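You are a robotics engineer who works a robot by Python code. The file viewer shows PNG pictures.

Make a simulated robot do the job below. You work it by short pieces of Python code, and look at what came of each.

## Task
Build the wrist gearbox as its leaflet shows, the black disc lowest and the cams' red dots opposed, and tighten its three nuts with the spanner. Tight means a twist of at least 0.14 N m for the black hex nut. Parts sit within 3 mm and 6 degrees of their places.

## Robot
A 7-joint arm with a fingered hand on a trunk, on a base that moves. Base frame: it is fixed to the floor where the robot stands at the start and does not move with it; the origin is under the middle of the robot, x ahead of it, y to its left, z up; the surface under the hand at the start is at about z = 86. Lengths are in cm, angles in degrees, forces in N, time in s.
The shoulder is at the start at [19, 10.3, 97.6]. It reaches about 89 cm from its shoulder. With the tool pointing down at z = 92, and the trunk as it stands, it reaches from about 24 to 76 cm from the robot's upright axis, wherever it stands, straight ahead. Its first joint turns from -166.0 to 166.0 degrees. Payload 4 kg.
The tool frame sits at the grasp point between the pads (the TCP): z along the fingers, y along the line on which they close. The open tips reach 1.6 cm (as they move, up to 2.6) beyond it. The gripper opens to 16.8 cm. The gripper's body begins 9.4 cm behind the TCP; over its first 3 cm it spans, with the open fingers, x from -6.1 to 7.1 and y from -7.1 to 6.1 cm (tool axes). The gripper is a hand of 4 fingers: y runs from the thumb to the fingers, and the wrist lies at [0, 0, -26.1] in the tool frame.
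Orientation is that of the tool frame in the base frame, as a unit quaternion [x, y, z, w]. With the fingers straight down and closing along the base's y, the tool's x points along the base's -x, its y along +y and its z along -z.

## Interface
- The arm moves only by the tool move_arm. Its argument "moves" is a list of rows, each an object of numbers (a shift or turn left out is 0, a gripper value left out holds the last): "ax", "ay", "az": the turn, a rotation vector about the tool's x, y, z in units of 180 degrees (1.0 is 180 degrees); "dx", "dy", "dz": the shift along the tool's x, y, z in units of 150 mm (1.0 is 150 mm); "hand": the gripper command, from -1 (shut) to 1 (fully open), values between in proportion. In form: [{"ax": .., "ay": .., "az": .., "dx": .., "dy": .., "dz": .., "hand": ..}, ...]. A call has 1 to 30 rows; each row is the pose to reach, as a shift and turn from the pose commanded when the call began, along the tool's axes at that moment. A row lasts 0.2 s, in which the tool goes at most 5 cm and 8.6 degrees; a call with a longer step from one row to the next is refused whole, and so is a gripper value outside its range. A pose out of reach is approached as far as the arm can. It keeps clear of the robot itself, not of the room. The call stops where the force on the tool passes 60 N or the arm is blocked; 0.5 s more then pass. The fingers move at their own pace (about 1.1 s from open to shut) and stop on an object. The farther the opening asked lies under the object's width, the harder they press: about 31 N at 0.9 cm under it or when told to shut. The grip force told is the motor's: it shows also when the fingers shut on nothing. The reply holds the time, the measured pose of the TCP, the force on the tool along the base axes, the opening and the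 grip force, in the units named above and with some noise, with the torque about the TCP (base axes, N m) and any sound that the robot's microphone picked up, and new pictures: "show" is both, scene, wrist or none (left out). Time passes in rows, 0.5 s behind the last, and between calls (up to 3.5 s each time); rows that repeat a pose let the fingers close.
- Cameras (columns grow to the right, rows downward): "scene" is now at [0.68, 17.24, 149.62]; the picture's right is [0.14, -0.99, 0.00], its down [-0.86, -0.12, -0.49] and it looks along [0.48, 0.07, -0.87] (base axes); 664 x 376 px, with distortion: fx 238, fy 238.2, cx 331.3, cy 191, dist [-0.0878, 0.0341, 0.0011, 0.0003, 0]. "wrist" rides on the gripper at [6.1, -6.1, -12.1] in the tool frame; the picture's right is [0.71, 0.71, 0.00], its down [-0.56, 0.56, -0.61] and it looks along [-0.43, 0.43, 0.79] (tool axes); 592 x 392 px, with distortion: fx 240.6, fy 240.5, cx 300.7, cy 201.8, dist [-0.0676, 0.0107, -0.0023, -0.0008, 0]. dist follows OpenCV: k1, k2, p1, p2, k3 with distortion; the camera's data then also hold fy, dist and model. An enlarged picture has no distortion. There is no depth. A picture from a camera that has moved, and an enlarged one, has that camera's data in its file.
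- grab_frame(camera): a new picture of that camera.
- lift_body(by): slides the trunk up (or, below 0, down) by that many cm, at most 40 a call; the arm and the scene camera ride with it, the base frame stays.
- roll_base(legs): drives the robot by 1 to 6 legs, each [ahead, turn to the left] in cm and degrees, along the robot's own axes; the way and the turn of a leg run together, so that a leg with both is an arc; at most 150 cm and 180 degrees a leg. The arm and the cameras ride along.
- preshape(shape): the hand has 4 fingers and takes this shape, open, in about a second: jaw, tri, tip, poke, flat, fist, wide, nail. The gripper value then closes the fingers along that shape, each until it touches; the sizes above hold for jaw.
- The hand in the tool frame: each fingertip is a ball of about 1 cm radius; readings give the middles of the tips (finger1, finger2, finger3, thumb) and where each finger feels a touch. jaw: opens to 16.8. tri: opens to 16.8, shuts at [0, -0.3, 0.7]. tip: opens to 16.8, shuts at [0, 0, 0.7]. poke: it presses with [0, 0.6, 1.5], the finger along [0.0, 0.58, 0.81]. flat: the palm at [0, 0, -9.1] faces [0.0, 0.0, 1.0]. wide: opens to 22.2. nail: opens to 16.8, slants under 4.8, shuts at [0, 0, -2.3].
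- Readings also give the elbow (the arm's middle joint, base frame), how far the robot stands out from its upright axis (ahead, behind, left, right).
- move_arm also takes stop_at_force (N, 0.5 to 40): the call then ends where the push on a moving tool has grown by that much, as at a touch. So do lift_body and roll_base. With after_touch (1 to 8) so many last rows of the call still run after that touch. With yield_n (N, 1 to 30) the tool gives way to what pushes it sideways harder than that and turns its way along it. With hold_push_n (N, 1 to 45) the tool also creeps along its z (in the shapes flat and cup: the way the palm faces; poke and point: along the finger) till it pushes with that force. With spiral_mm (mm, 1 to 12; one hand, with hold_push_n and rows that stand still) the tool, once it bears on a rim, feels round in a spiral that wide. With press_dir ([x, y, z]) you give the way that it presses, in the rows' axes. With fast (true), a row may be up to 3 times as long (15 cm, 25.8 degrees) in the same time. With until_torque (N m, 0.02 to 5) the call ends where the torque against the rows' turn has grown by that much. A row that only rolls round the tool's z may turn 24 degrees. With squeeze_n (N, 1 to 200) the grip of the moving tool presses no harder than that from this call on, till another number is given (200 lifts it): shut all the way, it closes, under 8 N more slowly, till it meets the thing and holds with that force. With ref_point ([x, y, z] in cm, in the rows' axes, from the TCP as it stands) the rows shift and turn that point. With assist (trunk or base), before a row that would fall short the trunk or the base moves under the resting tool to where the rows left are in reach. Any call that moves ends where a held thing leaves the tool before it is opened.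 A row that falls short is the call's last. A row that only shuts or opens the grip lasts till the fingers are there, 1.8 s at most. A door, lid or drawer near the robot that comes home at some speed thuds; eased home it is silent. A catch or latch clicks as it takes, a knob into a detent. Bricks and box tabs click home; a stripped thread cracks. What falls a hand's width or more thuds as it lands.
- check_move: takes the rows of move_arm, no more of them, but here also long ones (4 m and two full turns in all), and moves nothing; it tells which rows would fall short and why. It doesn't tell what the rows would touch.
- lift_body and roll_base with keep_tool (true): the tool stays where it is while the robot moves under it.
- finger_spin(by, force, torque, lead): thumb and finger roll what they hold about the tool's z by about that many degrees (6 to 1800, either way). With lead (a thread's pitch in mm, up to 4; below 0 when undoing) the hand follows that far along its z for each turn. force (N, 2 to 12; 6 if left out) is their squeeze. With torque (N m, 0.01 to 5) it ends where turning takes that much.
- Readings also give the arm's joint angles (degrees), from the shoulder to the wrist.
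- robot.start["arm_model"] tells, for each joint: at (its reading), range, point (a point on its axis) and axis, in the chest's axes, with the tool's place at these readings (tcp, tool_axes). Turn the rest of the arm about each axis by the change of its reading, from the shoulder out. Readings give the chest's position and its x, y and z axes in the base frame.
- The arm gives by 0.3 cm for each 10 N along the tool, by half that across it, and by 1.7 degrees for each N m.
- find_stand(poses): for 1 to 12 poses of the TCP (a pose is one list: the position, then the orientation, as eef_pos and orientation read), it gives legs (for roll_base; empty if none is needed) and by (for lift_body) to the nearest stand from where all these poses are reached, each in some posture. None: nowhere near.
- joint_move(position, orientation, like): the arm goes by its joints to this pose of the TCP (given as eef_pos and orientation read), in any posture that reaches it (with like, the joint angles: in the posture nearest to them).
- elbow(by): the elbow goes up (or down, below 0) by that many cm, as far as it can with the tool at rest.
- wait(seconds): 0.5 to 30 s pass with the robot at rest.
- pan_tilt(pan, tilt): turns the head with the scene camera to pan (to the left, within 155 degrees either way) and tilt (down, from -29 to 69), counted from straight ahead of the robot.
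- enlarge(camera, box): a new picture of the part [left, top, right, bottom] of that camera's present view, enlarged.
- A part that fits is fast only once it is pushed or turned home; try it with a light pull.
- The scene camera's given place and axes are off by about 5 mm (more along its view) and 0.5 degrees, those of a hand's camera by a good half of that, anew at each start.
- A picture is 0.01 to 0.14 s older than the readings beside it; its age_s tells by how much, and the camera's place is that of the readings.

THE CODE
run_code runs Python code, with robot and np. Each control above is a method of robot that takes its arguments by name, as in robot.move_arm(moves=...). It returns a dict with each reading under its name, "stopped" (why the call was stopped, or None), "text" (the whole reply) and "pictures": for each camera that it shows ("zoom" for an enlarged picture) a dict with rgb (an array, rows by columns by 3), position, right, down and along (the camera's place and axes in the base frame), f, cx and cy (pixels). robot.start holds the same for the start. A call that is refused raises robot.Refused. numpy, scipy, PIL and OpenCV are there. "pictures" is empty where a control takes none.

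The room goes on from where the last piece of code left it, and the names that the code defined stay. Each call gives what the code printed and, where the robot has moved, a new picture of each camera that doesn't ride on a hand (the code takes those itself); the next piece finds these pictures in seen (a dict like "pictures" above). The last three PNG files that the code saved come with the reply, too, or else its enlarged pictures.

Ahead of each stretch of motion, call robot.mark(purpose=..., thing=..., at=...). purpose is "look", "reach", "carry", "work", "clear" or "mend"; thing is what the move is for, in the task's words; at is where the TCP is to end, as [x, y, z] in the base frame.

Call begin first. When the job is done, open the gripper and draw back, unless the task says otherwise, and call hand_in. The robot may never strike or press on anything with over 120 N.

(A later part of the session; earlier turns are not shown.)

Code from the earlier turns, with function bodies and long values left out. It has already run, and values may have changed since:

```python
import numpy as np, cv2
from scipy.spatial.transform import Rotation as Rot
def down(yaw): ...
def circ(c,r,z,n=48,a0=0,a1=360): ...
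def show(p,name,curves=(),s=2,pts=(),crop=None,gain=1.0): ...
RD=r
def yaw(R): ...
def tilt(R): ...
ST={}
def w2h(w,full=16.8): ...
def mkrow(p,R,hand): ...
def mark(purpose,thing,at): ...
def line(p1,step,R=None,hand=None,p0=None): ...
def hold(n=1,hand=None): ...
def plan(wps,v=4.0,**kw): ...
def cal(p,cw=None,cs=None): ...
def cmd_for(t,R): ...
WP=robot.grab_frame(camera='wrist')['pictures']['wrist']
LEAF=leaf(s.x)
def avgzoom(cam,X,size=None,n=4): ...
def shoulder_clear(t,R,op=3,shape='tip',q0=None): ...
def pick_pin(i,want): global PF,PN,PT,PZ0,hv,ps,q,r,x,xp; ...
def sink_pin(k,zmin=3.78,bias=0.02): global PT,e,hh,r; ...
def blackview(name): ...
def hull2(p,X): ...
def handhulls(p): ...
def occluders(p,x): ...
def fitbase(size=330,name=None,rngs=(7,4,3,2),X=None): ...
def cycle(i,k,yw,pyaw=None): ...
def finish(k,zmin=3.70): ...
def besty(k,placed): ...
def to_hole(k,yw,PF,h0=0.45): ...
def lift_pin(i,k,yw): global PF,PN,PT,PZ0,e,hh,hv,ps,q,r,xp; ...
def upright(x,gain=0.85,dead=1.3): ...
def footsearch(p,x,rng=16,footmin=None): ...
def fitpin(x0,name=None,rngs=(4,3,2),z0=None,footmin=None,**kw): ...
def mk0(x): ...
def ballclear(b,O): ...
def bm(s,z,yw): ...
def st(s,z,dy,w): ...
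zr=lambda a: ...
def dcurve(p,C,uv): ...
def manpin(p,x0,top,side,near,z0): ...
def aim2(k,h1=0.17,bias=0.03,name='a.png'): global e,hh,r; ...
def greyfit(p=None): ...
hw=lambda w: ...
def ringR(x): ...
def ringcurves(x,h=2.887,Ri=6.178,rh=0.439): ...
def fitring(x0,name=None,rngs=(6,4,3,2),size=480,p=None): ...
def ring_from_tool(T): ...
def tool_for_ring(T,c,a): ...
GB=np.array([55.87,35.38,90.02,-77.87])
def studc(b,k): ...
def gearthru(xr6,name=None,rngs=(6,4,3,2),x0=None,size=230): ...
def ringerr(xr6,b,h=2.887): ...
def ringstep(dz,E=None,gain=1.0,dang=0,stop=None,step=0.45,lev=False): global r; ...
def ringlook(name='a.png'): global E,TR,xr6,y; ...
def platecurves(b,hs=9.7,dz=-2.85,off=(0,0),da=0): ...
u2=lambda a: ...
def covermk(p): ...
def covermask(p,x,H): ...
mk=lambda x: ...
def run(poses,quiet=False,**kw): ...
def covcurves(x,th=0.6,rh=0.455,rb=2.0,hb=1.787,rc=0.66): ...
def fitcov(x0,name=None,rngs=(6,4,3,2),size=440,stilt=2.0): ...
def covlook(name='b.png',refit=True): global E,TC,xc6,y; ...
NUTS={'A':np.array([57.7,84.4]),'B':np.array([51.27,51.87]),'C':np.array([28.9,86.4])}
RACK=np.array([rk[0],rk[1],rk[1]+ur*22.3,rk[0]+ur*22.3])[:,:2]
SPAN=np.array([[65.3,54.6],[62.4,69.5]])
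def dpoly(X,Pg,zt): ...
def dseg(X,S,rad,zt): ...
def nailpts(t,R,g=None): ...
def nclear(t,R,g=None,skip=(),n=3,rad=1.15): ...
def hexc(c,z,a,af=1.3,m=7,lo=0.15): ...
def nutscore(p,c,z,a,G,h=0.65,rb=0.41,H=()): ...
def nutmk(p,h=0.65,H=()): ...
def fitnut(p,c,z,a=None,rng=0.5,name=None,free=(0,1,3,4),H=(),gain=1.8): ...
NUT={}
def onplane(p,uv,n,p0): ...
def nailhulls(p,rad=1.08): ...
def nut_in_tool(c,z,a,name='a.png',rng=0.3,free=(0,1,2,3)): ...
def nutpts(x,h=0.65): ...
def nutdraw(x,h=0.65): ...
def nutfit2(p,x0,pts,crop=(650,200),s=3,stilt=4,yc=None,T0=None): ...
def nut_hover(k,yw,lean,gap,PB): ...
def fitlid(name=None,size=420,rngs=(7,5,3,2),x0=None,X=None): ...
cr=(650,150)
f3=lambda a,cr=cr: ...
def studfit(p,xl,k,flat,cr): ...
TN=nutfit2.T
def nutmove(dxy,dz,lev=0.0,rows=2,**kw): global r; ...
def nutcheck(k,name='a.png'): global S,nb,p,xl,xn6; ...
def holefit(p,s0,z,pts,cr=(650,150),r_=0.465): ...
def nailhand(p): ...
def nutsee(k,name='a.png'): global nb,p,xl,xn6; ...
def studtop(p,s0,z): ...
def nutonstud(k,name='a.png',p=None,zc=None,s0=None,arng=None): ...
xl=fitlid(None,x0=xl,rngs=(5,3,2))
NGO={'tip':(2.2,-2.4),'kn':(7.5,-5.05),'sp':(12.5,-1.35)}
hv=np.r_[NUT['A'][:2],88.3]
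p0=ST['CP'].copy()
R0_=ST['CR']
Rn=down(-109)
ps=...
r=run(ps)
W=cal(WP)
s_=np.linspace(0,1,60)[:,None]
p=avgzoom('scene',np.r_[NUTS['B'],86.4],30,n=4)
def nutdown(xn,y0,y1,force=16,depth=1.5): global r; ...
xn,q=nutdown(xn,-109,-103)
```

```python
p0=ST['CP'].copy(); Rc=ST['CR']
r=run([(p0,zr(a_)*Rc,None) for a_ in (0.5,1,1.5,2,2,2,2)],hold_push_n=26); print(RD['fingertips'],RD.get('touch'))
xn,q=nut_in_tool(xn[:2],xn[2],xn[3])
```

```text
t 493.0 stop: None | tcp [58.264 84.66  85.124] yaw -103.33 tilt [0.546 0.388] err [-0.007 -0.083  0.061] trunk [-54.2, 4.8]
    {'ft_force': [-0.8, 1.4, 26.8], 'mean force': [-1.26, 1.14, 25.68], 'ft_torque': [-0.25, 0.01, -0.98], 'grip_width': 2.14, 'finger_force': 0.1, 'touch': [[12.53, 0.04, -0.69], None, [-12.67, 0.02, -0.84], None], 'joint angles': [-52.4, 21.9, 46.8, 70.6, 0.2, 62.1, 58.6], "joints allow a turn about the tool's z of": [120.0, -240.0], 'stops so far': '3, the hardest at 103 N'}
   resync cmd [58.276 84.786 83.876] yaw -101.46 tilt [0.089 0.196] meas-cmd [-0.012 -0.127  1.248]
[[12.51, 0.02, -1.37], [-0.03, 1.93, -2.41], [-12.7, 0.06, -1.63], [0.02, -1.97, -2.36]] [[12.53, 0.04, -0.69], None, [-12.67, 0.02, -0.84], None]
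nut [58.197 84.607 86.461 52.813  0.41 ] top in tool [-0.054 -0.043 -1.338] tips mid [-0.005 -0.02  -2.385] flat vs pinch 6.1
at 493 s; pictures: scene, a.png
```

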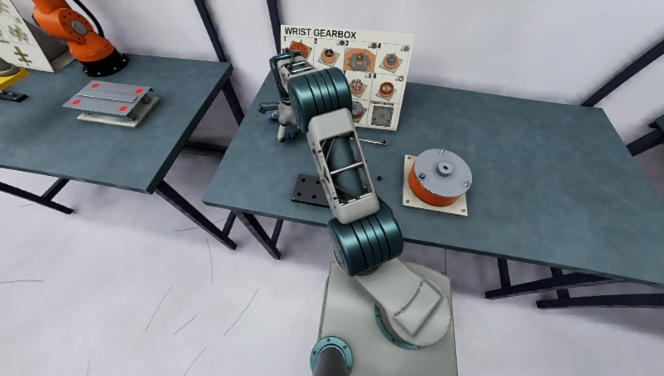

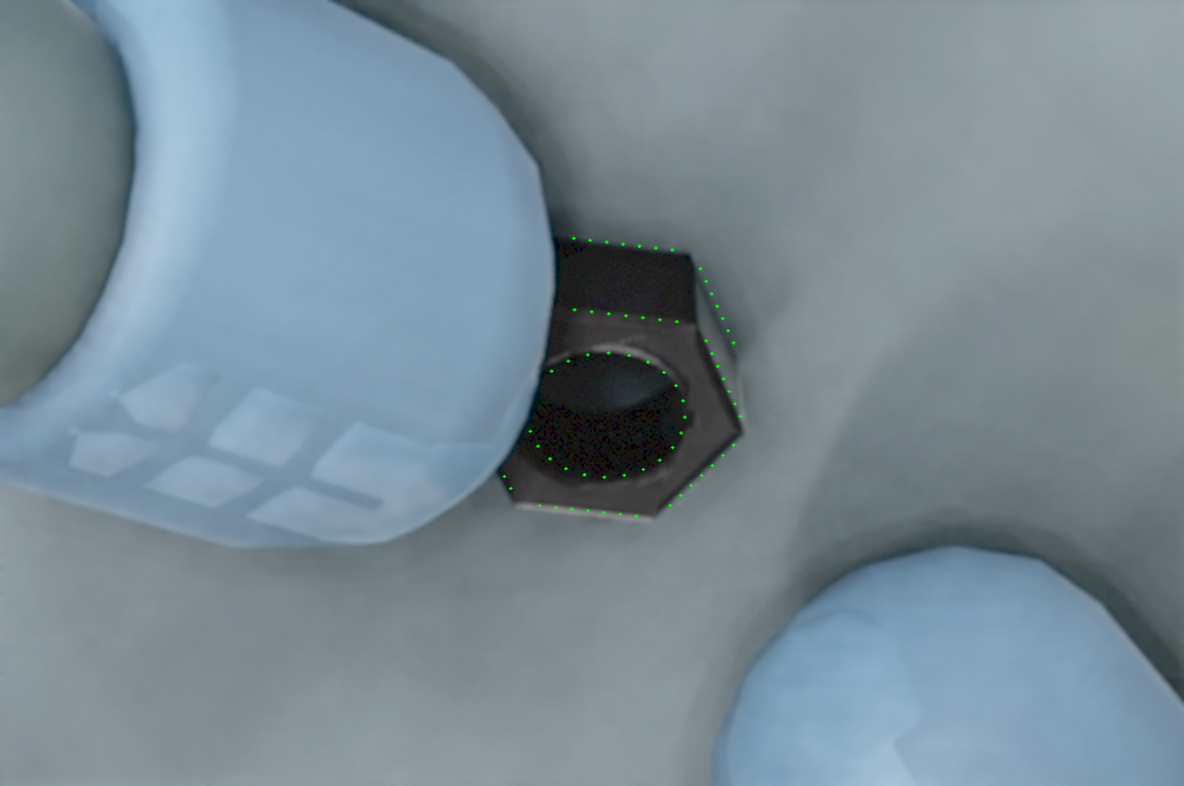

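```python
p0=ST['CP'].copy(); Rc=ST['CR']
r=run([(p0,zr(a_)*Rc,None) for a_ in (0.8,1.6,2.4,3.0,3.0)],hold_push_n=42); print(RD['fingertips'],RD.get('touch'))
xn,q=nut_in_tool(xn[:2],xn[2],xn[3])
```

```text
t 494.5 stop: None | tcp [58.28  84.663 84.862] yaw -101.94 tilt [ 0.64  -0.225] err [ 0.004 -0.124  0.986] trunk [-54.2, 4.8]
    {'ft_force': [-1.6, 1.3, 39.9], 'ft_torque': [-0.65, 0.14, -1.66], 'grip_width': 2.14, 'finger_force': 0.1, 'touch': [[12.88, 0.02, -1.1], None, [-12.77, -0.02, -1.08], None], 'joint angles': [-52.0, 21.1, 47.5, 70.0, 1.2, 62.2, 56.8], "joints allow a turn about the tool's z of": [120.0, -240.0], 'stops so far': '3, the hardest at 103 N'}
   resync cmd [58.282 84.778 82.886] yaw -98.45 tilt [0.078 0.201] meas-cmd [-0.002 -0.116  1.976]
[[12.8, 0.0, -1.64], [-0.03, 1.93, -2.41], [-12.77, 0.02, -1.62], [0.02, -1.97, -2.36]] [[12.88, 0.02, -1.1], None, [-12.77, -0.02, -1.08], None]
nut [58.18  84.709 86.518 52.836  0.41 ] top in tool [ 0.022 -0.087 -1.657] tips mid [-0.005 -0.02  -2.385] flat vs pinch 4.8
at 494 s; pictures: scene, a.png
```

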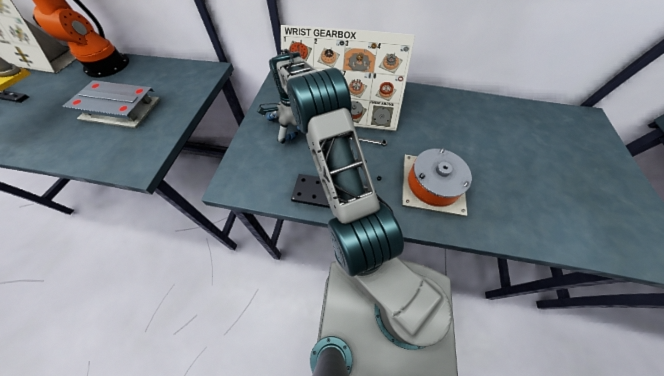

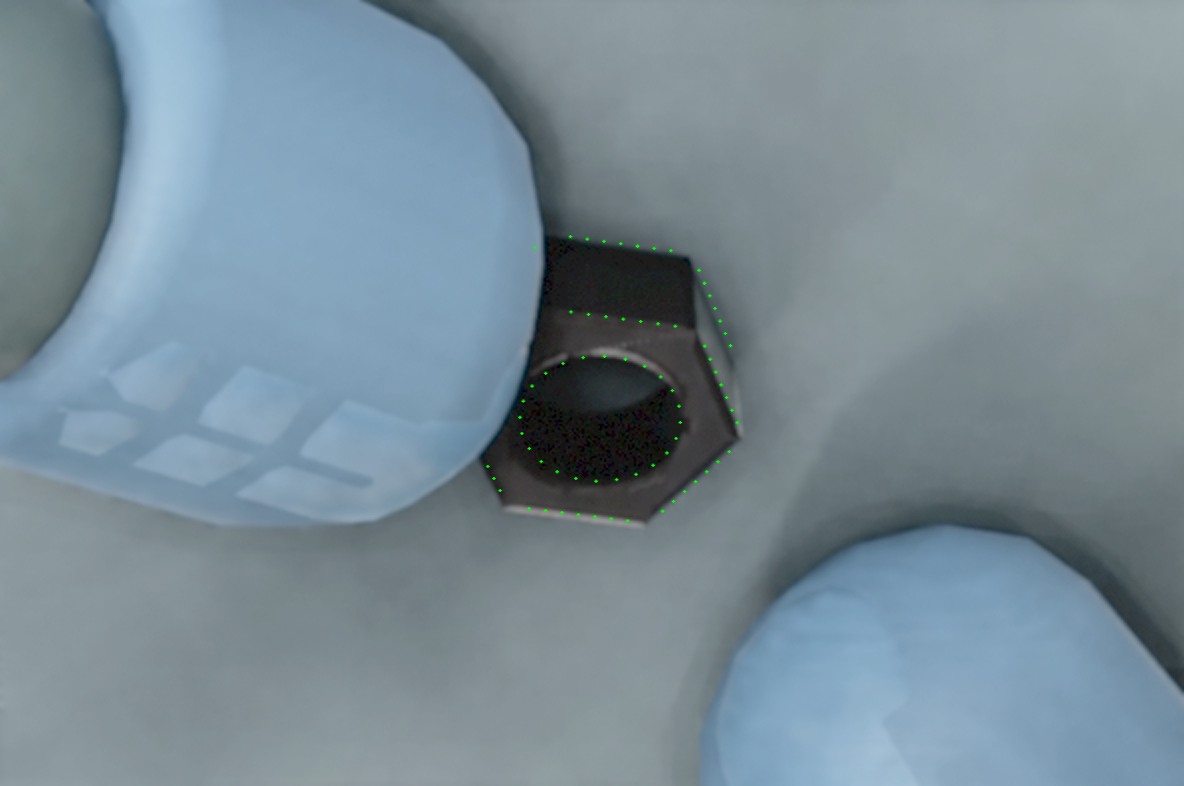

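```python
def nutgrab(push=42):
    global r
    r=run(hold(1,-1.0),squeeze_n=5,hold_push_n=push); print(RD['fingertips'],RD.get('touch'))
    t,R=ST['M']; p0=ST['CP'].copy(); dy=yaw(R)-yaw(ST['CR']); Rc=ST['CR']; z1=t[2]+2.4; n=int(np.ceil((z1-p0[2])/0.8))
    mark('carry','black hex nut',np.r_[studc(GB,nutgrab.k),93.3])
    r=run([(np.r_[p0[:2],p0[2]+(z1-p0[2])*(i+1)/n],zr(dy*min(1,(i+1)/3))*Rc,None) for i in range(n)]); print(RD['fingertips'],RD.get('touch'))
    t,R=ST['M']; p=avgzoom('wrist',t+R.apply([0,0,-0.9]),98,n=4); x=ring_from_tool(TN)
    show(p,'a.png',nutdraw(x)[:12],gain=2.6,s=3,crop=(650,150,1350,1100)); return p
nutgrab.k=0; p=nutgrab()
```

```text
t 495.6 stop: None | tcp [58.336 84.641 84.493] yaw -100.88 tilt [0.699 0.296] err [ 0.055 -0.137  1.608] trunk [-54.2, 4.8]
    {'ft_force': [-2.4, -1.8, 39.9], 'ft_torque': [-0.32, 0.06, -1.11], 'grip_width': 0.93, 'finger_force': 5.4, 'touch': [[13.12, -0.01, -1.38], [0.02, 0.69, -2.08], [-13.31, -0.02, -1.6], [0.02, -0.58, -2.05]], 'joint angles': [-52.0, 21.3, 47.7, 70.6, 0.7, 61.2, 55.9], "joints allow a turn about the tool's z of": [120.0, -240.0], 'stops so far': '3, the hardest at 103 N'}
   resync cmd [58.252 84.784 82.516] yaw -98.45 tilt [0.078 0.201] meas-cmd [ 0.084 -0.143  1.977]
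[[13.06, 0.06, -2.03], [0.03, 1.4, -2.39], [-13.26, 0.03, -2.17], [0.0, -1.3, -2.4]] [[13.12, -0.01, -1.38], [0.02, 0.69, -2.08], [-13.31, -0.02, -1.6], [0.02, -0.58, -2.05]]
t 497.3 stop: None | tcp [58.172 84.673 86.917] yaw -101.01 tilt [0.234 0.265] err [-0.08  -0.111  0.024] trunk [-54.2, 4.8]
    {'ft_force': [-0.8, -0.3, -0.1], 'ft_torque': [0.05, 0.02, -0.04], 'grip_width': 0.74, 'finger_force': 4.8, 'touch': [None, [0.2, 0.69, -1.63], None, [0.18, -0.63, -1.61]], 'joint angles': [-51.5, 20.9, 44.6, 70.3, -0.1, 64.8, 56.6], "joints allow a turn about the tool's z of": [120.0, -240.0], 'stops so far': '3, the hardest at 103 N'}
[[11.18, 0.0, -0.28], [-0.01, 1.2, -2.4], [-11.31, -0.04, -0.4], [-0.03, -1.2, -2.43]] [None, [0.2, 0.69, -1.63], None, [0.18, -0.63, -1.61]]
at 497 s; pictures: scene, a.png
```

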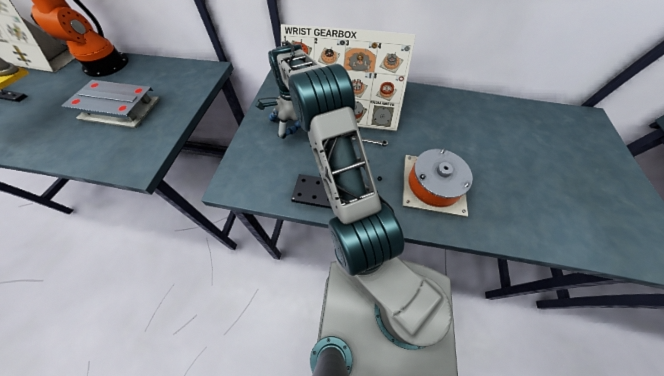

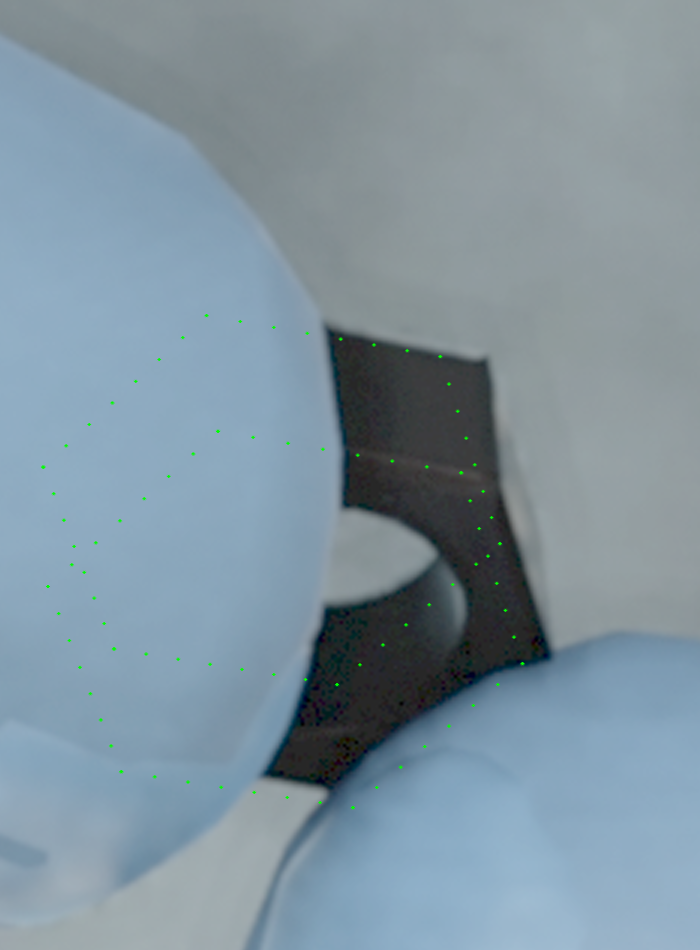

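```python
x0=ring_from_tool(TN); x0[4:]=0
xn6=nutfit2(p,x0,[('B',0,(489,358)),('Be',0,[(325,322)]),('T',0,(498,481)),('Te',0,[(346,451)]),('Te',5,[(524,570),(551,657)]),('Te',3,[(268,776),(328,786)]),('c',0,[(345,505),(400,520),(445,560),(467,620),(455,665)]),('c',1,[(436,560),(400,588),(330,605)])],crop=cr,yc=0.08)
TN=nutfit2.T; show(p,'a.png',nutdraw(xn6),gain=2.6,s=3,crop=(650,150,1350,1100))
def nut_pose(k,yw,gap,T,zs=95.2):
    "tool pose with the held nut level, its bottom `gap` over stud k"
    R=down(yw); n=(R*T[1]).apply([0,0,1]); R=Rot.from_rotvec(np.cross(n,[0,0,1.])*0.8)*R; PB=T[0]+T[1].apply([0,0,-0.65]); return np.r_[studc(GB,k),zs+gap]-R.apply(PB),R
for yw in (-110,-101,-92,-80): hv,Rh=nut_pose(0,yw,-1.05,TN); print(yw,tilt(Rh),nclear(hv,Rh,skip=('stud0',)))
```

```text
nut [58.369 84.745 88.643 50.284  1.041 -1.87 ] sd [0.03 0.03 0.05 0.72 0.63 0.71] rms 1.00 in tool [ 0.117  0.185 -1.725] axis [-1.075 -1.458]
-110 [-1.39  -0.409] [(-0.47, 'gear', 's-'), (1.34, 'boss', 'th'), (3.38, 'gear', 'body')]
-101 [-1.309 -0.622] [(0.55, 'gear', 'f2'), (0.87, 'boss', 'th'), (3.38, 'gear', 'body')]
-92 [-1.195 -0.819] [(0.55, 'gear', 'f2'), (0.56, 'boss', 'th'), (3.38, 'gear', 'body')]
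-80 [-0.999 -1.049] [(0.41, 'boss', 'th'), (0.55, 'gear', 'f2'), (3.38, 'gear', 'body')]
at 497 s; pictures: a.png
```

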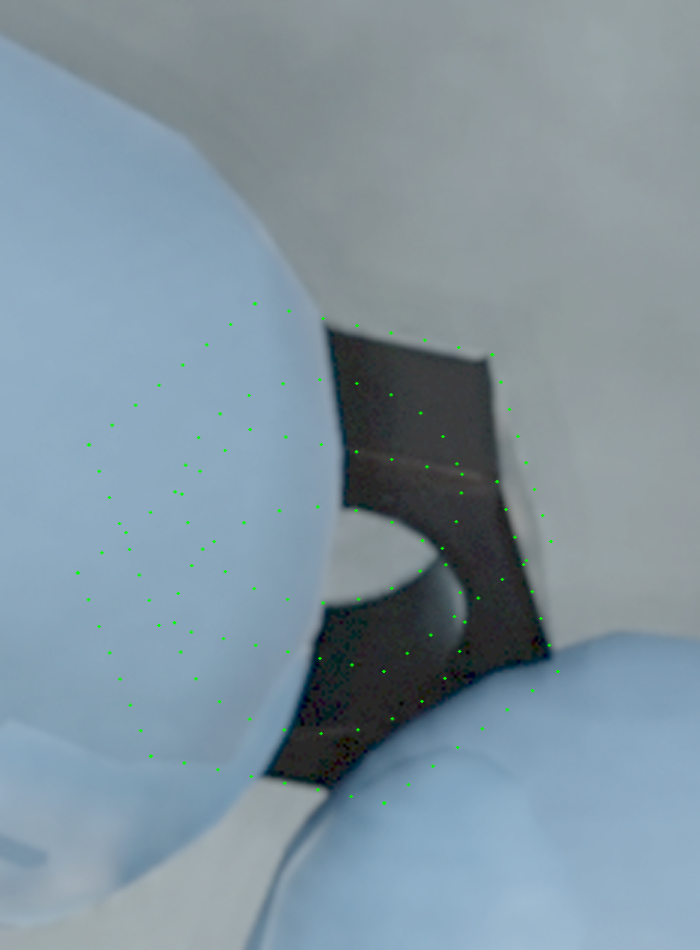

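```python
def nut_carry(k,yw,gap=0.85,out=(0,0),H=97.4):
    global r,xl,p
    R=down(yw); PB=TN[0]+TN[1].apply([0,0,-0.65]); hv=np.r_[studc(GB,k),95.2+gap]-R.apply(PB); p0=ST['CP'].copy(); d=hv[:2]-p0[:2]; L=np.linalg.norm(d); u=d/L
    return R,hv,p0,u,L
R,hv,p0,u,L=nut_carry(0,-96)
ps=plan([(p0+[-0.3,-0.3,2.5],None,None,1.2),(np.r_[p0[:2]+u*12,96.0],R,None,3.5),(np.r_[hv[:2]-u*20,98.4],R,None,3.8),(np.r_[hv[:2]-u*3,98.0],R,None,3.5),(hv+[0,0,0.8],R,None,1.8),(hv,R,None,1.0)],blend=1.2,v=3.8,w=6)
print(len(ps),[nclear(p_,R_)[0] for p_,R_,_ in ps],min(shoulder_clear(p_,R_,2)[0] for p_,R_,_ in ps))
txt=robot.check_move(moves=[mkrow(*q_) for q_ in ps[:30]])['text'].split('\n')[0]; print(txt); assert 'every' in txt and min(nclear(p_,R_)[0][0] for p_,R_,_ in ps)>0.9
r=run(ps); print(RD['fingertips'],RD.get('touch'))
fitlid.n=1; xl=fitlid('b.png',x0=np.r_[GB[:2],93.72,GB[3]]); print(xl)
t,R=ST['M']; p=avgzoom('wrist',t+R.apply([0,0,-0.9]),98,n=5)
show(p,'a.png',[circ(studc(xl,0),0.29,xl[2]+1.49,16),circ(studc(xl,0),0.465,xl[2],16)]+nutdraw(ring_from_tool(TN))[:12],gain=2.6,s=3,crop=(650,100,1350,1100))
```

```text
20 [(2.28, 'leaf', 'f2'), (2.75, 'leaf', 's+'), (2.91, 'leaf', 's+'), (3.59, 'leaf', 's+'), (4.96, 'leaf', 's+'), (6.34, 'leaf', 's+'), (7.63, 'leaf', 's+'), (8.43, 'leaf', 's+'), (9.22, 'leaf', 's+'), (7.47, 'gear', 's-'), (4.99, 'gear', 's-'), (3.54, 'gear', 's-'), (3.3, 'gear', 's-'), (2.43, 'stud0', 's-'), (2.91, 'boss', 's-'), (3.07, 'gear', 's-'), (2.68, 'gear', 's-'), (2.06, 'gear', 's-'), (1.84, 'stud0', 'f2'), (1.18, 'stud0', 'f2')] 28.0
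every row is in reach
t 501.7 stop: None | tcp [62.612 36.673 95.028] yaw -95.98 tilt [ 0.097 -0.073] err [-0.084 -0.113  0.053] trunk [-54.2, 4.8]
    {'ft_force': [-0.4, 0.0, 0.5], 'ft_torque': [0.01, -0.01, 0.03], 'grip_width': 0.58, 'finger_force': 5.3, 'touch': [None, [0.18, 0.69, -1.52], None, [0.18, -0.62, -1.54]], 'joint angles': [-20.0, 48.1, 3.9, 114.7, 0.3, 61.3, -7.5], "joints allow a turn about the tool's z of": [180.0, -180.0], 'stops so far': '3, the hardest at 103 N'}
[[10.21, 0.02, 0.38], [-0.01, 1.2, -2.4], [-10.22, 0.07, 0.25], [0.0, -1.17, -2.42]] [None, [0.18, 0.69, -1.52], None, [0.18, -0.62, -1.54]]
fit n 91 med|r| 0.25 inl 0.87
[ 55.922  35.239  93.719 -77.87 ]
at 502 s; pictures: scene, b.png, a.png
```

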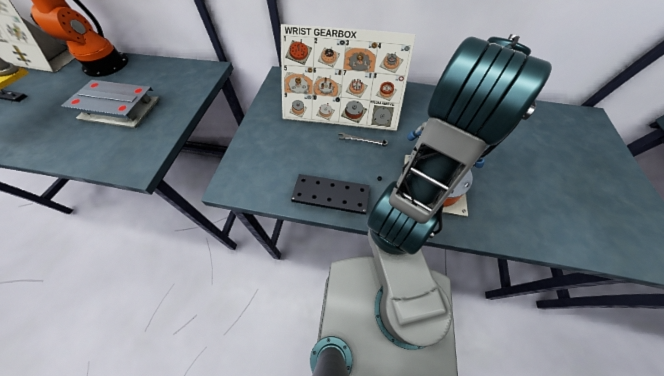

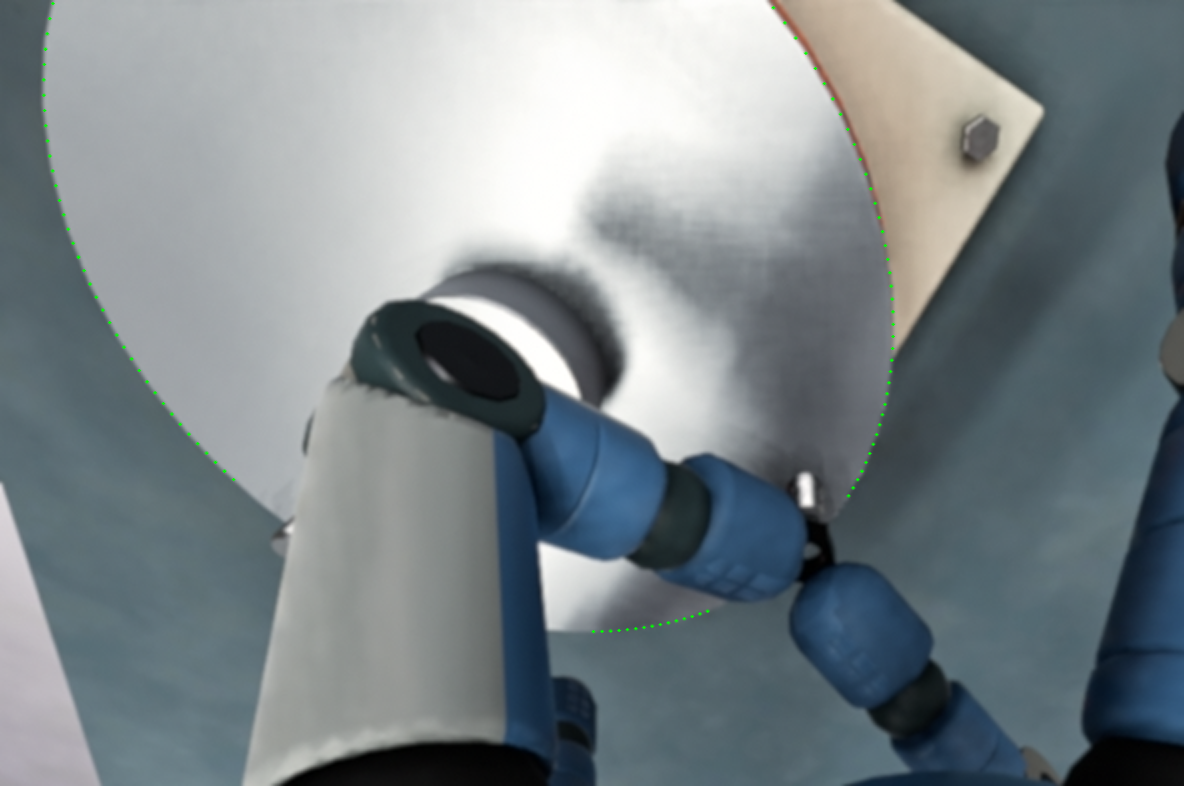

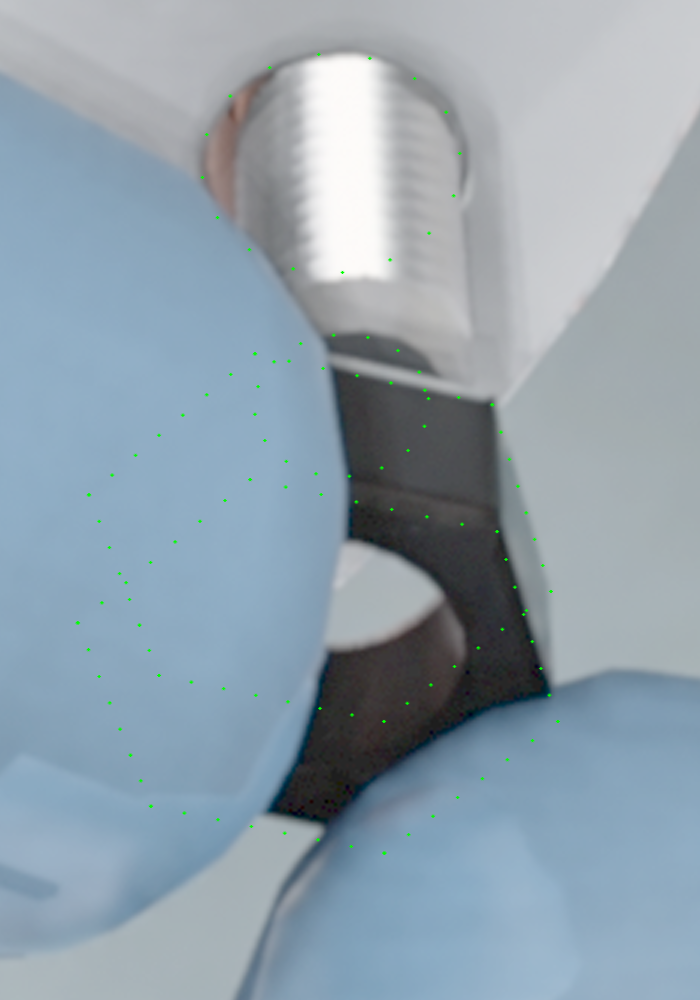

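```python
cr=(650,100)
S=studfit(p,xl,0,[(330,338),(360,332),(395,340),(420,355),(435,376)],cr); SOFF=S[:2]-studc(xl,0)
x0=ring_from_tool(TN)
xn6=nutfit2(p,x0,[('B',0,(497,395)),('Be',0,[(332,354)]),('T',0,(499,520)),('Te',0,[(350,489)]),('Te',5,[(523,600),(549,692)]),('Te',3,[(272,815),(326,825)]),('c',0,[(345,539),(400,552),(445,595),(466,655)]),('c',1,[(443,600),(395,635),(335,650)])],crop=cr,yc=0.08)
TN=nutfit2.T; nb=xn6[:3]+ringR(xn6).apply([0,0,-0.65]); print('nut bottom - stud top',nb-S)
nutmove((S-nb)[:2],-(nb-S)[2]+0.2,lev=0.0); nutcheck(0)
```

```text
stud [62.993 36.781 95.205] off [0.031 0.029] over cover 1.49
nut [62.766 36.819 96.761 55.162  1.543 -3.461] sd [0.03 0.03 0.05 0.75 0.66 0.7 ] rms 0.98 in tool [ 0.16   0.141 -1.733] axis [-1.956 -3.175]
nut bottom - stud top [-0.188  0.056  0.907]
t 502.6 stop: None | tcp [62.782 36.671 94.284] yaw -96.00 tilt [ 0.112 -0.118] err [-0.101 -0.058  0.017] trunk [-54.2, 4.8]
    {'ft_force': [0.4, -0.2, 0.3], 'ft_torque': [-0.01, 0.04, 0.03], 'grip_width': 0.58, 'finger_force': 5.0, 'touch': [None, [0.12, 0.65, -1.47], None, [0.21, -0.61, -1.52]], 'joint angles': [-19.9, 48.1, 4.8, 115.1, 0.3, 60.0, -7.6], "joints allow a turn about the tool's z of": [180.0, -180.0], 'stops so far': '3, the hardest at 103 N'}
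fit n 89 med|r| 0.20 inl 0.89
lid [ 55.934  35.311  93.662 -77.87 ] nut bottom - stud top [-0.03  -0.017  0.217] tilt [ 1.498 -3.476] [None, [0.12, 0.65, -1.47], None, [0.21, -0.61, -1.52]]
at 503 s; pictures: scene, a.png
```

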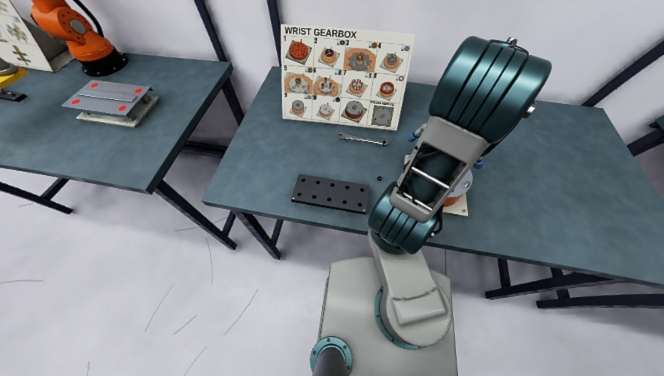

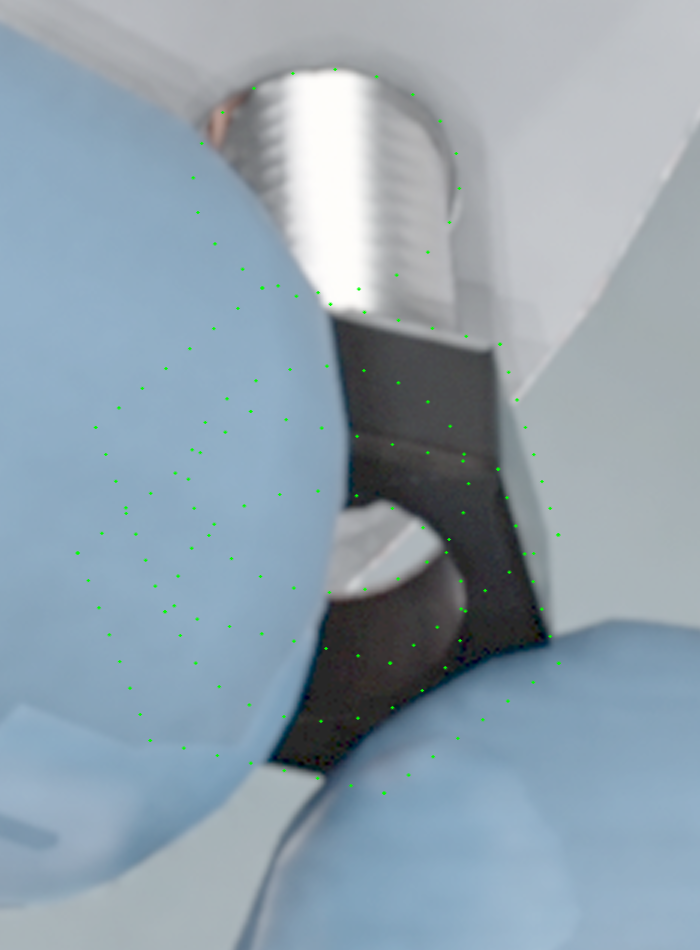

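```python
def nut_slide(k,lev=0.45,depth=1.25):
    global r
    t,R=ST['M']; x=ring_from_tool(TN); c=x[:3]+ringR(x).apply([0,0,-0.65]); D=Rot.from_rotvec(-lev*np.radians([x[4],x[5],0]))
    p0=ST['CP'].copy(); p1=p0+(c+D.apply(t-c)-t)+np.r_[(S-nb)[:2],-0.08]; R1=D*ST['CR']
    r=run([(p1,R1,None)]+line(p0*[0,0,1]+p1*[1,1,0]+[0,0,-depth],0.14,R=R1,p0=p1),stop_at_force=2.5); print(RD['fingertips'],RD.get('touch')); nutsee(k)
nut_slide(0)
```

```text
t 505.1 stop: stopped in row 10: the force on the tool changed by as much as was asked; the commanded pose now lies on the row's line, as far along as the tool got | tcp [62.765 36.489 93.327] yaw -95.98 tilt [-1.222 -0.759] err [-0.118 -0.244  0.309] trunk [-54.1, 4.9]
    {'ft_force': [-0.5, 0.6, 0.3], 'ft_torque': [0.0, 0.02, 0.06], 'grip_width': 0.55, 'finger_force': 2.7, 'touch': [None, [0.12, 0.7, -1.45], None, [0.03, -0.65, -1.51]], 'joint angles': [-19.9, 47.0, 6.8, 114.9, 2.0, 59.3, -7.9], "joints allow a turn about the tool's z of": [180.0, -180.0], 'stops so far': '3, the hardest at 103 N', 'stopped in row 10': "the force on the tool changed by as much as was asked; the commanded pose now lies on the row's line, as far along as the tool got"}
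   resync cmd [62.884 36.732 93.203] yaw -96.00 tilt [-1.568 -0.671] meas-cmd [-0.119 -0.243  0.123]
[[11.13, -0.01, -0.2], [-0.01, 1.2, -2.4], [-11.64, 0.01, -0.62], [0.0, -1.17, -2.42]] [None, [0.12, 0.7, -1.45], None, [0.03, -0.65, -1.51]]
fit n 86 med|r| 0.14 inl 0.91
[ 55.942  35.11   93.79  -77.87 ] nut bottom - stud [ 0.002  0.043 -0.875]
at 505 s; pictures: scene, a.png
```

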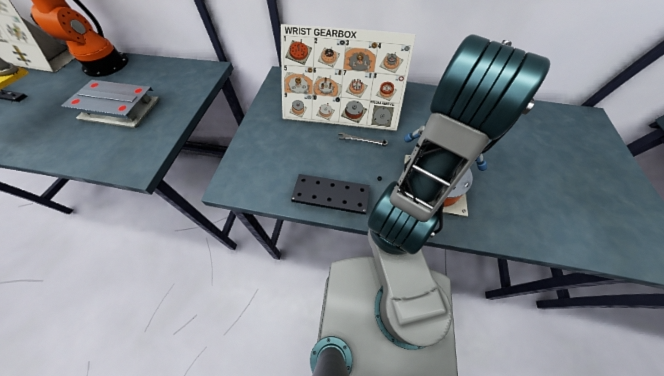

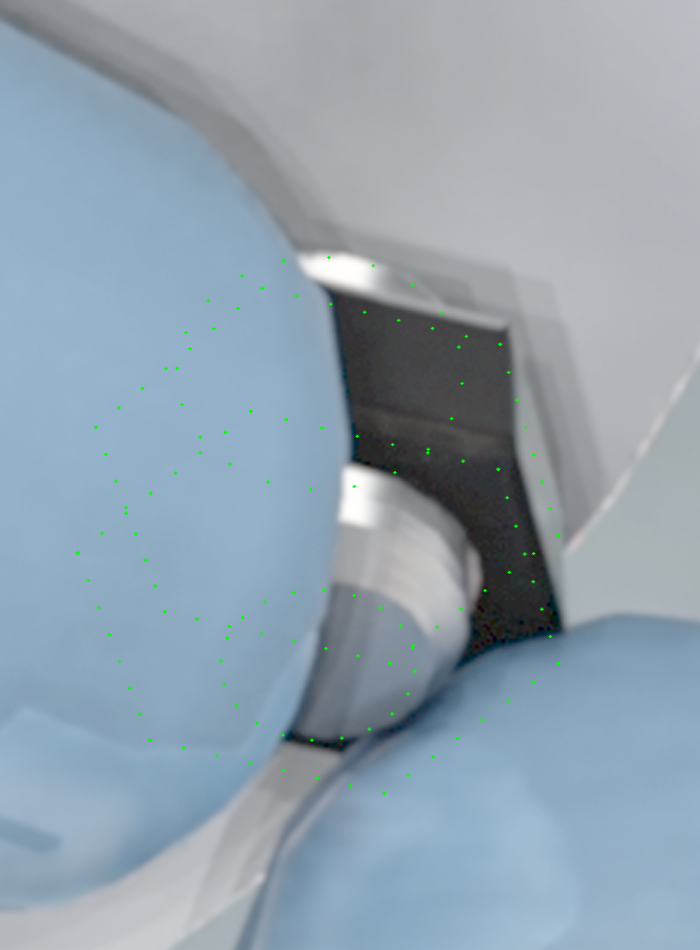

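```python
mark('clear','black hex nut',ST['CP']+[0,0,4])
r=run(hold(1,w2h(2.1)),squeeze_n=5); print(RD['fingertips'],RD.get('touch'))
xl=fitlid(None,x0=xl,rngs=(5,3,2)); h,a=nutonstud(0)
for yw in (-150,-147,-144,-141,-138,-135): print(yw,nclear(np.r_[NUT['B'][:2],84.6],down(yw),{'tip':(2.0,-2.4),'kn':(7.35,-5.05),'sp':(13.0,-1.9)},rad=1.2,n=4))
```

```text
t 506.2 stop: None | tcp [62.783 36.489 93.268] yaw -96.04 tilt [-1.295 -0.826] err [-0.101 -0.243  0.065] trunk [-54.1, 4.9]
    {'ft_force': [0.2, 0.4, -0.1], 'mean force': [-0.64, 0.21, 0.34], 'ft_torque': [-0.01, -0.01, 0.0], 'grip_width': 2.2, 'finger_force': 0.1, 'joint angles': [-19.8, 46.9, 7.1, 114.6, 2.0, 59.4, -7.9], "joints allow a turn about the tool's z of": [180.0, -180.0], 'stops so far': '3, the hardest at 103 N'}
[[12.3, -0.01, -1.13], [0.01, 2.03, -2.4], [-12.32, 0.01, -1.21], [0.05, -2.05, -2.41]] None
fit n 78 med|r| 0.16 inl 0.87
stud [62.874 36.721] nut: gap 0.495  flat dir 53.5
-150 [(-0.1, 'span', 's+'), (0.63, 'gear', 'f2'), (1.18, 'rack', 'th'), (1.19, 'plate', 'f2')]
-147 [(0.14, 'span', 's+'), (0.8, 'gear', 'f2'), (0.94, 'rack', 'th'), (1.24, 'plate', 'f2')]
-144 [(0.41, 'span', 's+'), (0.72, 'rack', 'th'), (1.0, 'gear', 'f2'), (1.3, 'plate', 'f2')]
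-141 [(0.51, 'rack', 'th'), (0.71, 'span', 's+'), (1.23, 'gear', 'f2'), (1.38, 'plate', 'f2')]
-138 [(0.31, 'rack', 'th'), (1.05, 'span', 's+'), (1.09, 'plate', 's-'), (1.48, 'gear', 'f2')]
-135 [(0.15, 'rack', 'th'), (0.55, 'plate', 's-'), (1.42, 'span', 's+'), (1.62, 'gear', 'body')]
at 506 s; pictures: scene, a.png
```

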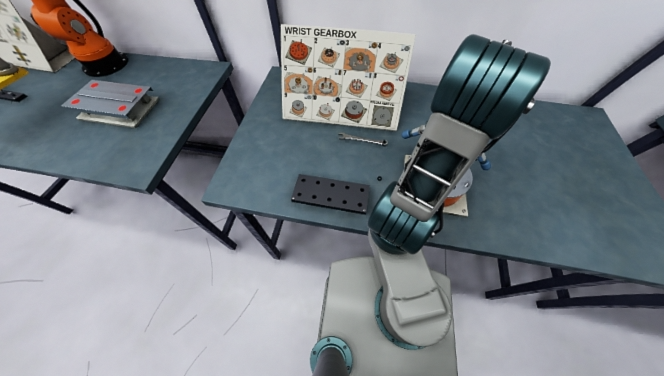

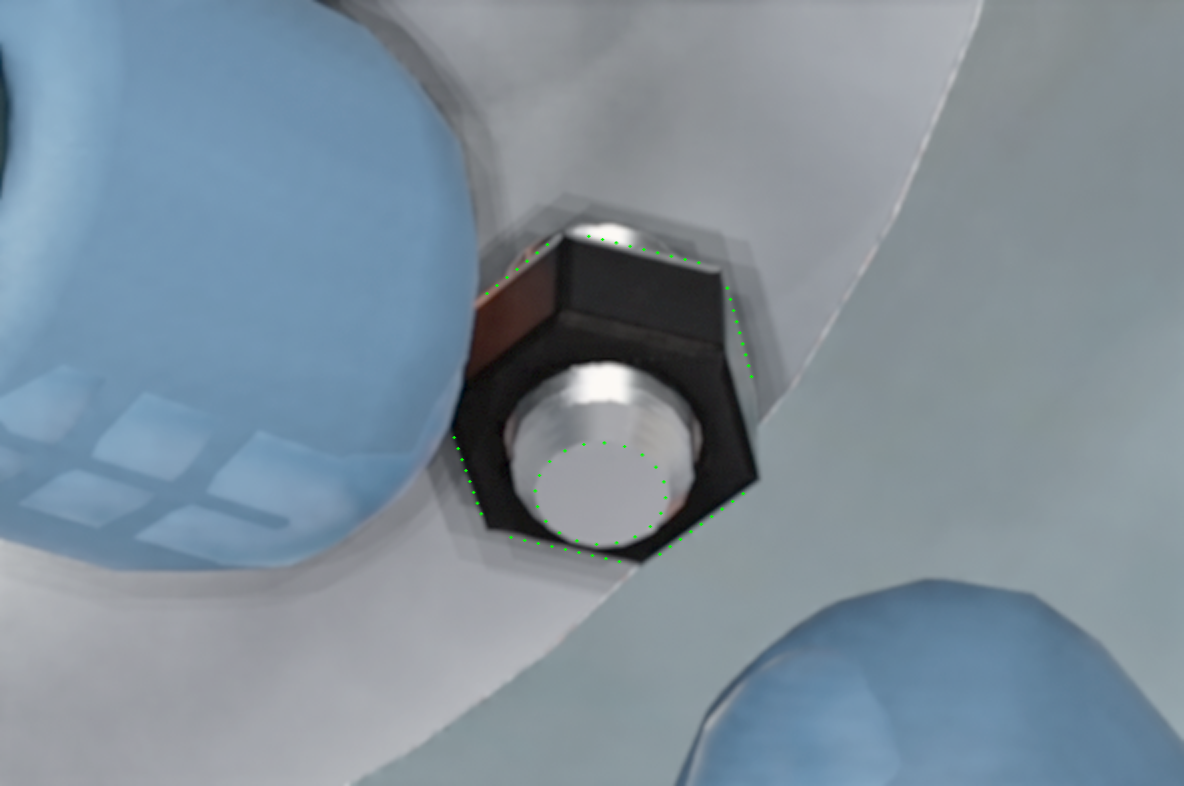

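```python
NGO={'tip':(2.0,-2.4),'kn':(7.35,-5.05),'sp':(12.5,-1.35)}
Rn=down(-144); hv=np.r_[NUT['B'][:2],88.0]; p0=ST['CP'].copy(); R0_=ST['CR']
ps=plan([(p0+[0,0,1.8],None,None,1.0),(p0+[-0.5,0.8,4.2],down(-98),None,2.0),(np.r_[hv[:2]+[1.5,-1.5],96.0],Rn,None),(hv+[0,0,3],Rn,None,2.5),(hv,Rn,None,1.6)],blend=1.0,v=3.5,w=8)
cl=[nclear(p_,R_,NGO,skip=('stud0',) if i<3 else ())[0] for i,(p_,R_,_) in enumerate(ps)]; print(len(ps),cl,min(shoulder_clear(p_,R_,2)[0] for p_,R_,_ in ps))
txt=robot.check_move(moves=[mkrow(*q_) for q_ in ps+[(np.r_[hv[:2],83],Rn,None)]])['text']; print(txt); assert 'every row' in txt and min(cl[1:])[0]>0.7
mark('reach','black hex nut',np.r_[NUT['B'][:2],84.7])
r=run(ps); print(RD['fingertips'])
p=avgzoom('wrist',np.r_[NUT['B'][:2],86.5],98,n=4); xn=fitnut(p,NUT['B'][:2],86.68,a=13,rng=0.6,name='a.png',free=(0,1,2,3),gain=2.2); print(xn)
W=cal(WP); s_=np.linspace(0,1,40)[:,None]; R3=np.c_[RACK,[87.65]*4]; show(W,'b.png',[R3[i]+(R3[(i+1)%4]-R3[i])*s_ for i in range(4)]+[np.c_[SPAN[0]+(SPAN[1]-SPAN[0])*s_,[86.6]*40]])
```

```text
14 [(1.45, 'boss', 'th'), (2.27, 'boss', 'th'), (3.55, 'boss', 'th'), (3.53, 'stud0', 'f2'), (2.65, 'stud2', 's-'), (2.76, 'boss', 's-'), (3.06, 'gear', 's-'), (3.1, 'gear', 's-'), (5.17, 'gear', 'f2'), (4.6, 'gear', 'f2'), (3.0, 'gear', 'f2'), (1.74, 'gear', 'f2'), (1.07, 'gear', 'f2'), (1.05, 'gear', 'f2')] 16.4
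every row is in reach
fingertips at the last pose, as now bent (base frame): [[61.1, 58.9, 84.3], [52.3, 50.0, 85.5], [41.2, 44.4, 84.3], [50.0, 53.3, 85.5]]
t 509.5 stop: None | tcp [51.102 51.725 88.067] yaw -143.93 tilt [-0.042 -0.108] err [-0.074 -0.096  0.067] trunk [-54.1, 4.9]
    {'ft_force': [-0.6, -1.0, 0.0], 'ft_torque': [-0.02, -0.01, 0.02], 'grip_width': 2.2, 'finger_force': 0.0, 'joint angles': [-45.0, 54.0, -1.7, 137.4, 0.1, 44.3, 59.7], "joints allow a turn about the tool's z of": [110.0, -260.0], 'stops so far': '3, the hardest at 103 N'}
[[12.43, 0.01, -1.21], [0.01, 2.03, -2.4], [-12.4, 0.0, -1.24], [0.05, -2.05, -2.41]]
[51.302 51.913 86.823 13.402  0.41 ]
at 509 s; pictures: scene, a.png, b.png
```

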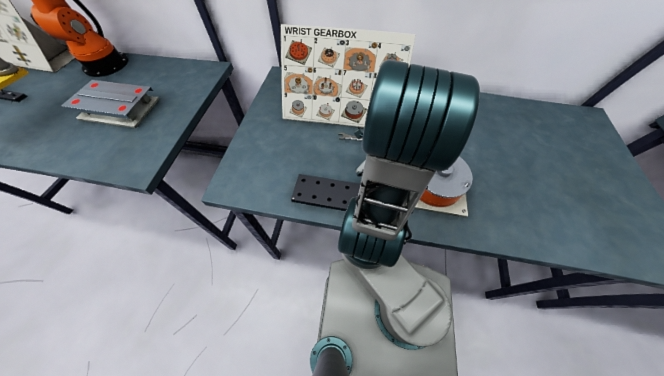

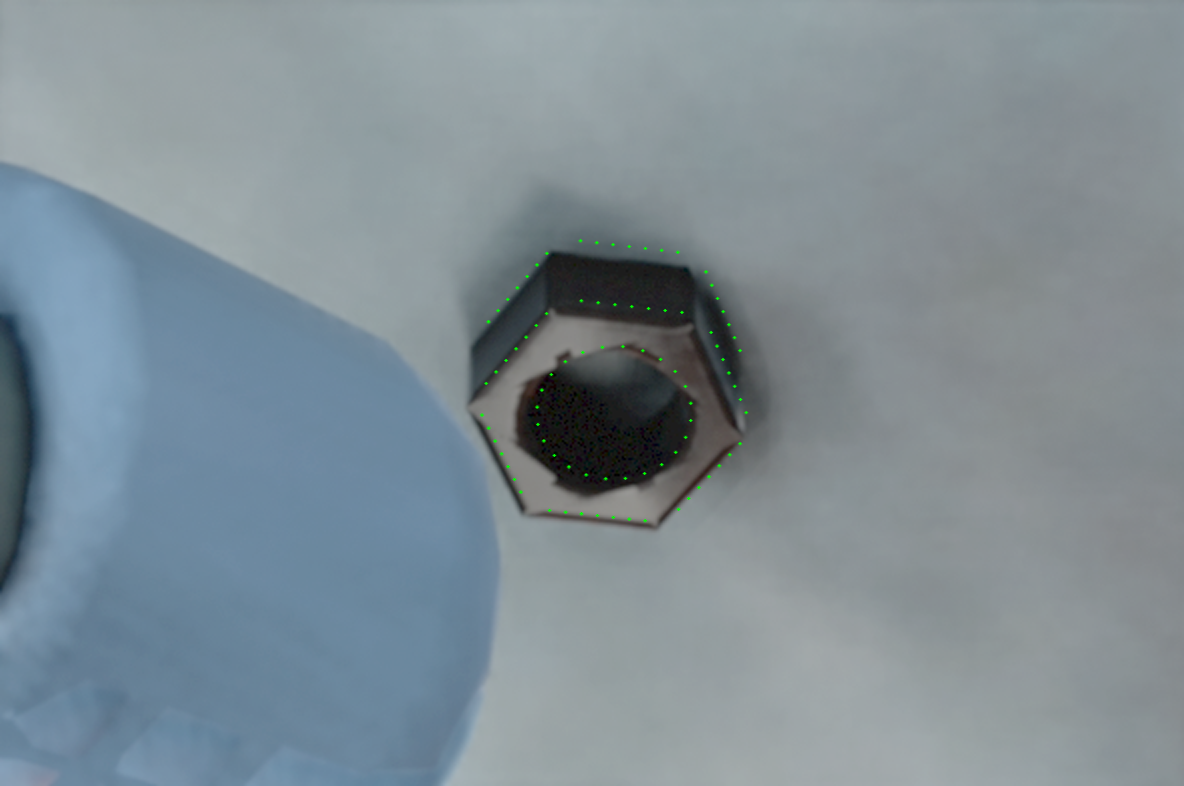

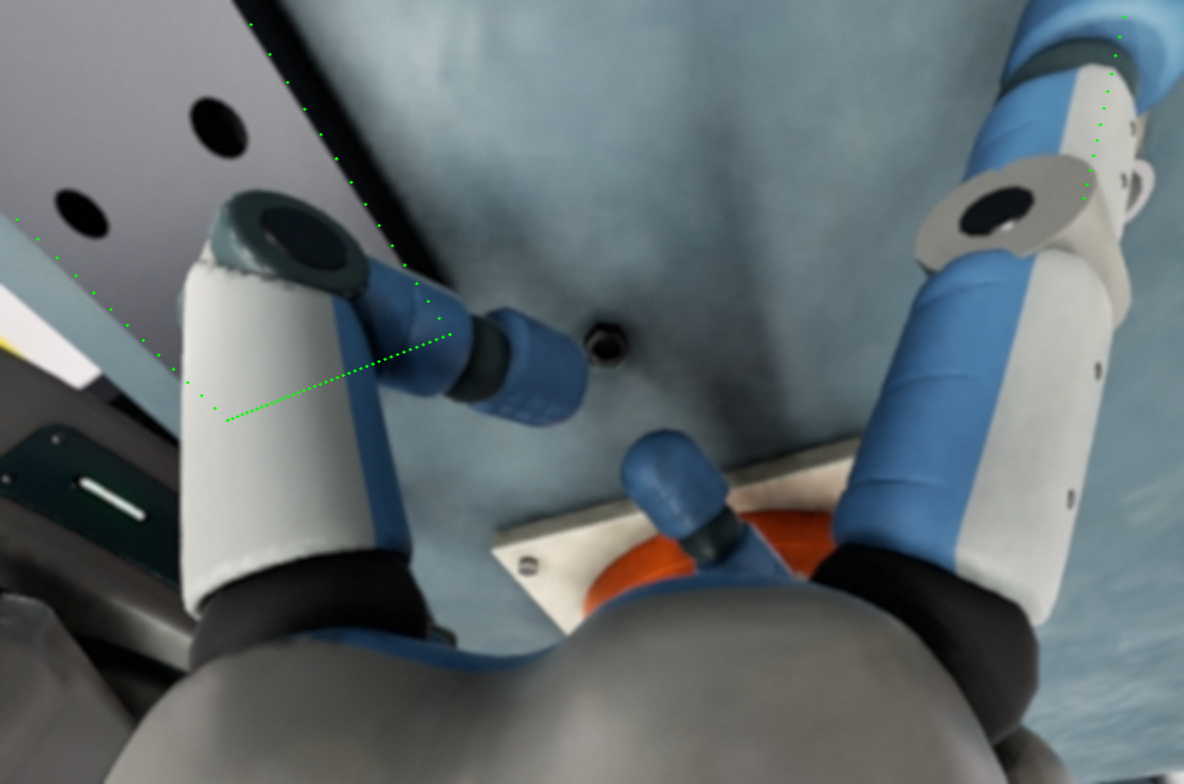

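```python
xn=np.array([51.22,51.80,86.72,13.3,0.41]); R0_=down(-144); tg,Rc=cmd_for(np.r_[xn[:2],85.8]-R0_.apply([0,0.03,0]),R0_); p0=ST['CP'].copy()
r=run([(p0+(tg-p0)*np.array([min(1,f*2)]*2+[f]),Rc,None) for f in (0.45,0.82,1)],stop_at_force=8); print(RD['fingertips'],RD.get('touch'))
xn,q=nut_in_tool(xn[:2],xn[2],xn[3],name='b.png'); t,R=ST['M']; d=np.r_[xn[:2]-t[:2],0]-R.apply([0,0.03,0])*[1,1,0]; print(d); assert np.linalg.norm(d)<0.4
p1=ST['CP']+d; Rc=ST['CR']
r=run([(p1,zr(a_)*Rc,None) for a_ in (0,0.8,1.6,2.4,3.2,4,4)],hold_push_n=25); print(RD['fingertips'],RD.get('touch'))
xn,q=nut_in_tool(xn[:2],xn[2],xn[3])
```

```text
t 510.9 stop: None | tcp [51.149 51.693 85.849] yaw -143.95 tilt [ 0.052 -0.072] err [-0.127 -0.227  0.117] trunk [-54.1, 4.9]
    {'ft_force': [0.5, 0.6, 0.1], 'ft_torque': [-0.02, 0.0, -0.04], 'grip_width': 2.2, 'finger_force': 0.0, 'joint angles': [-44.8, 53.6, 1.9, 138.9, 0.1, 39.2, 59.9], "joints allow a turn about the tool's z of": [110.0, -240.0], 'stops so far': '3, the hardest at 103 N'}
[[12.43, 0.01, -1.21], [0.01, 2.03, -2.4], [-12.4, 0.0, -1.24], [0.05, -2.05, -2.41]] None
nut [51.199 51.871 86.631 28.372  0.41 ] top in tool [ 0.145 -0.113 -0.782] tips mid [ 0.03  -0.01  -2.405] flat vs pinch 22.3
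[0.032 0.202 0.   ]
t 512.8 stop: None | tcp [51.213 51.757 84.841] yaw -141.87 tilt [ 0.026 -0.277] err [-0.095 -0.366 -0.892] trunk [-54.1, 4.9]
    {'ft_force': [-0.9, -0.4, 23.8], 'ft_torque': [-0.08, 0.16, -0.88], 'grip_width': 2.2, 'finger_force': 0.1, 'touch': [[12.98, -0.03, -1.21], None, [-12.96, -0.01, -1.26], None], 'joint angles': [-44.6, 52.7, 4.1, 139.2, 0.3, 36.7, 58.5], "joints allow a turn about the tool's z of": [120.0, -230.0], 'stops so far': '3, the hardest at 103 N'}
   resync cmd [51.333 51.942 83.938] yaw -140.06 tilt [0.039 0.132] meas-cmd [-0.12  -0.185  0.903]
[[12.99, -0.03, -1.91], [0.01, 2.03, -2.4], [-12.91, 0.12, -1.82], [0.05, -2.05, -2.41]] [[12.98, -0.03, -1.21], None, [-12.96, -0.01, -1.26], None]
nut [51.364 51.787 86.646 32.15   0.41 ] top in tool [ 0.132  0.077 -1.805] tips mid [ 0.03  -0.01  -2.405] flat vs pinch 24.0
at 513 s; pictures: scene, b.png, a.png
```

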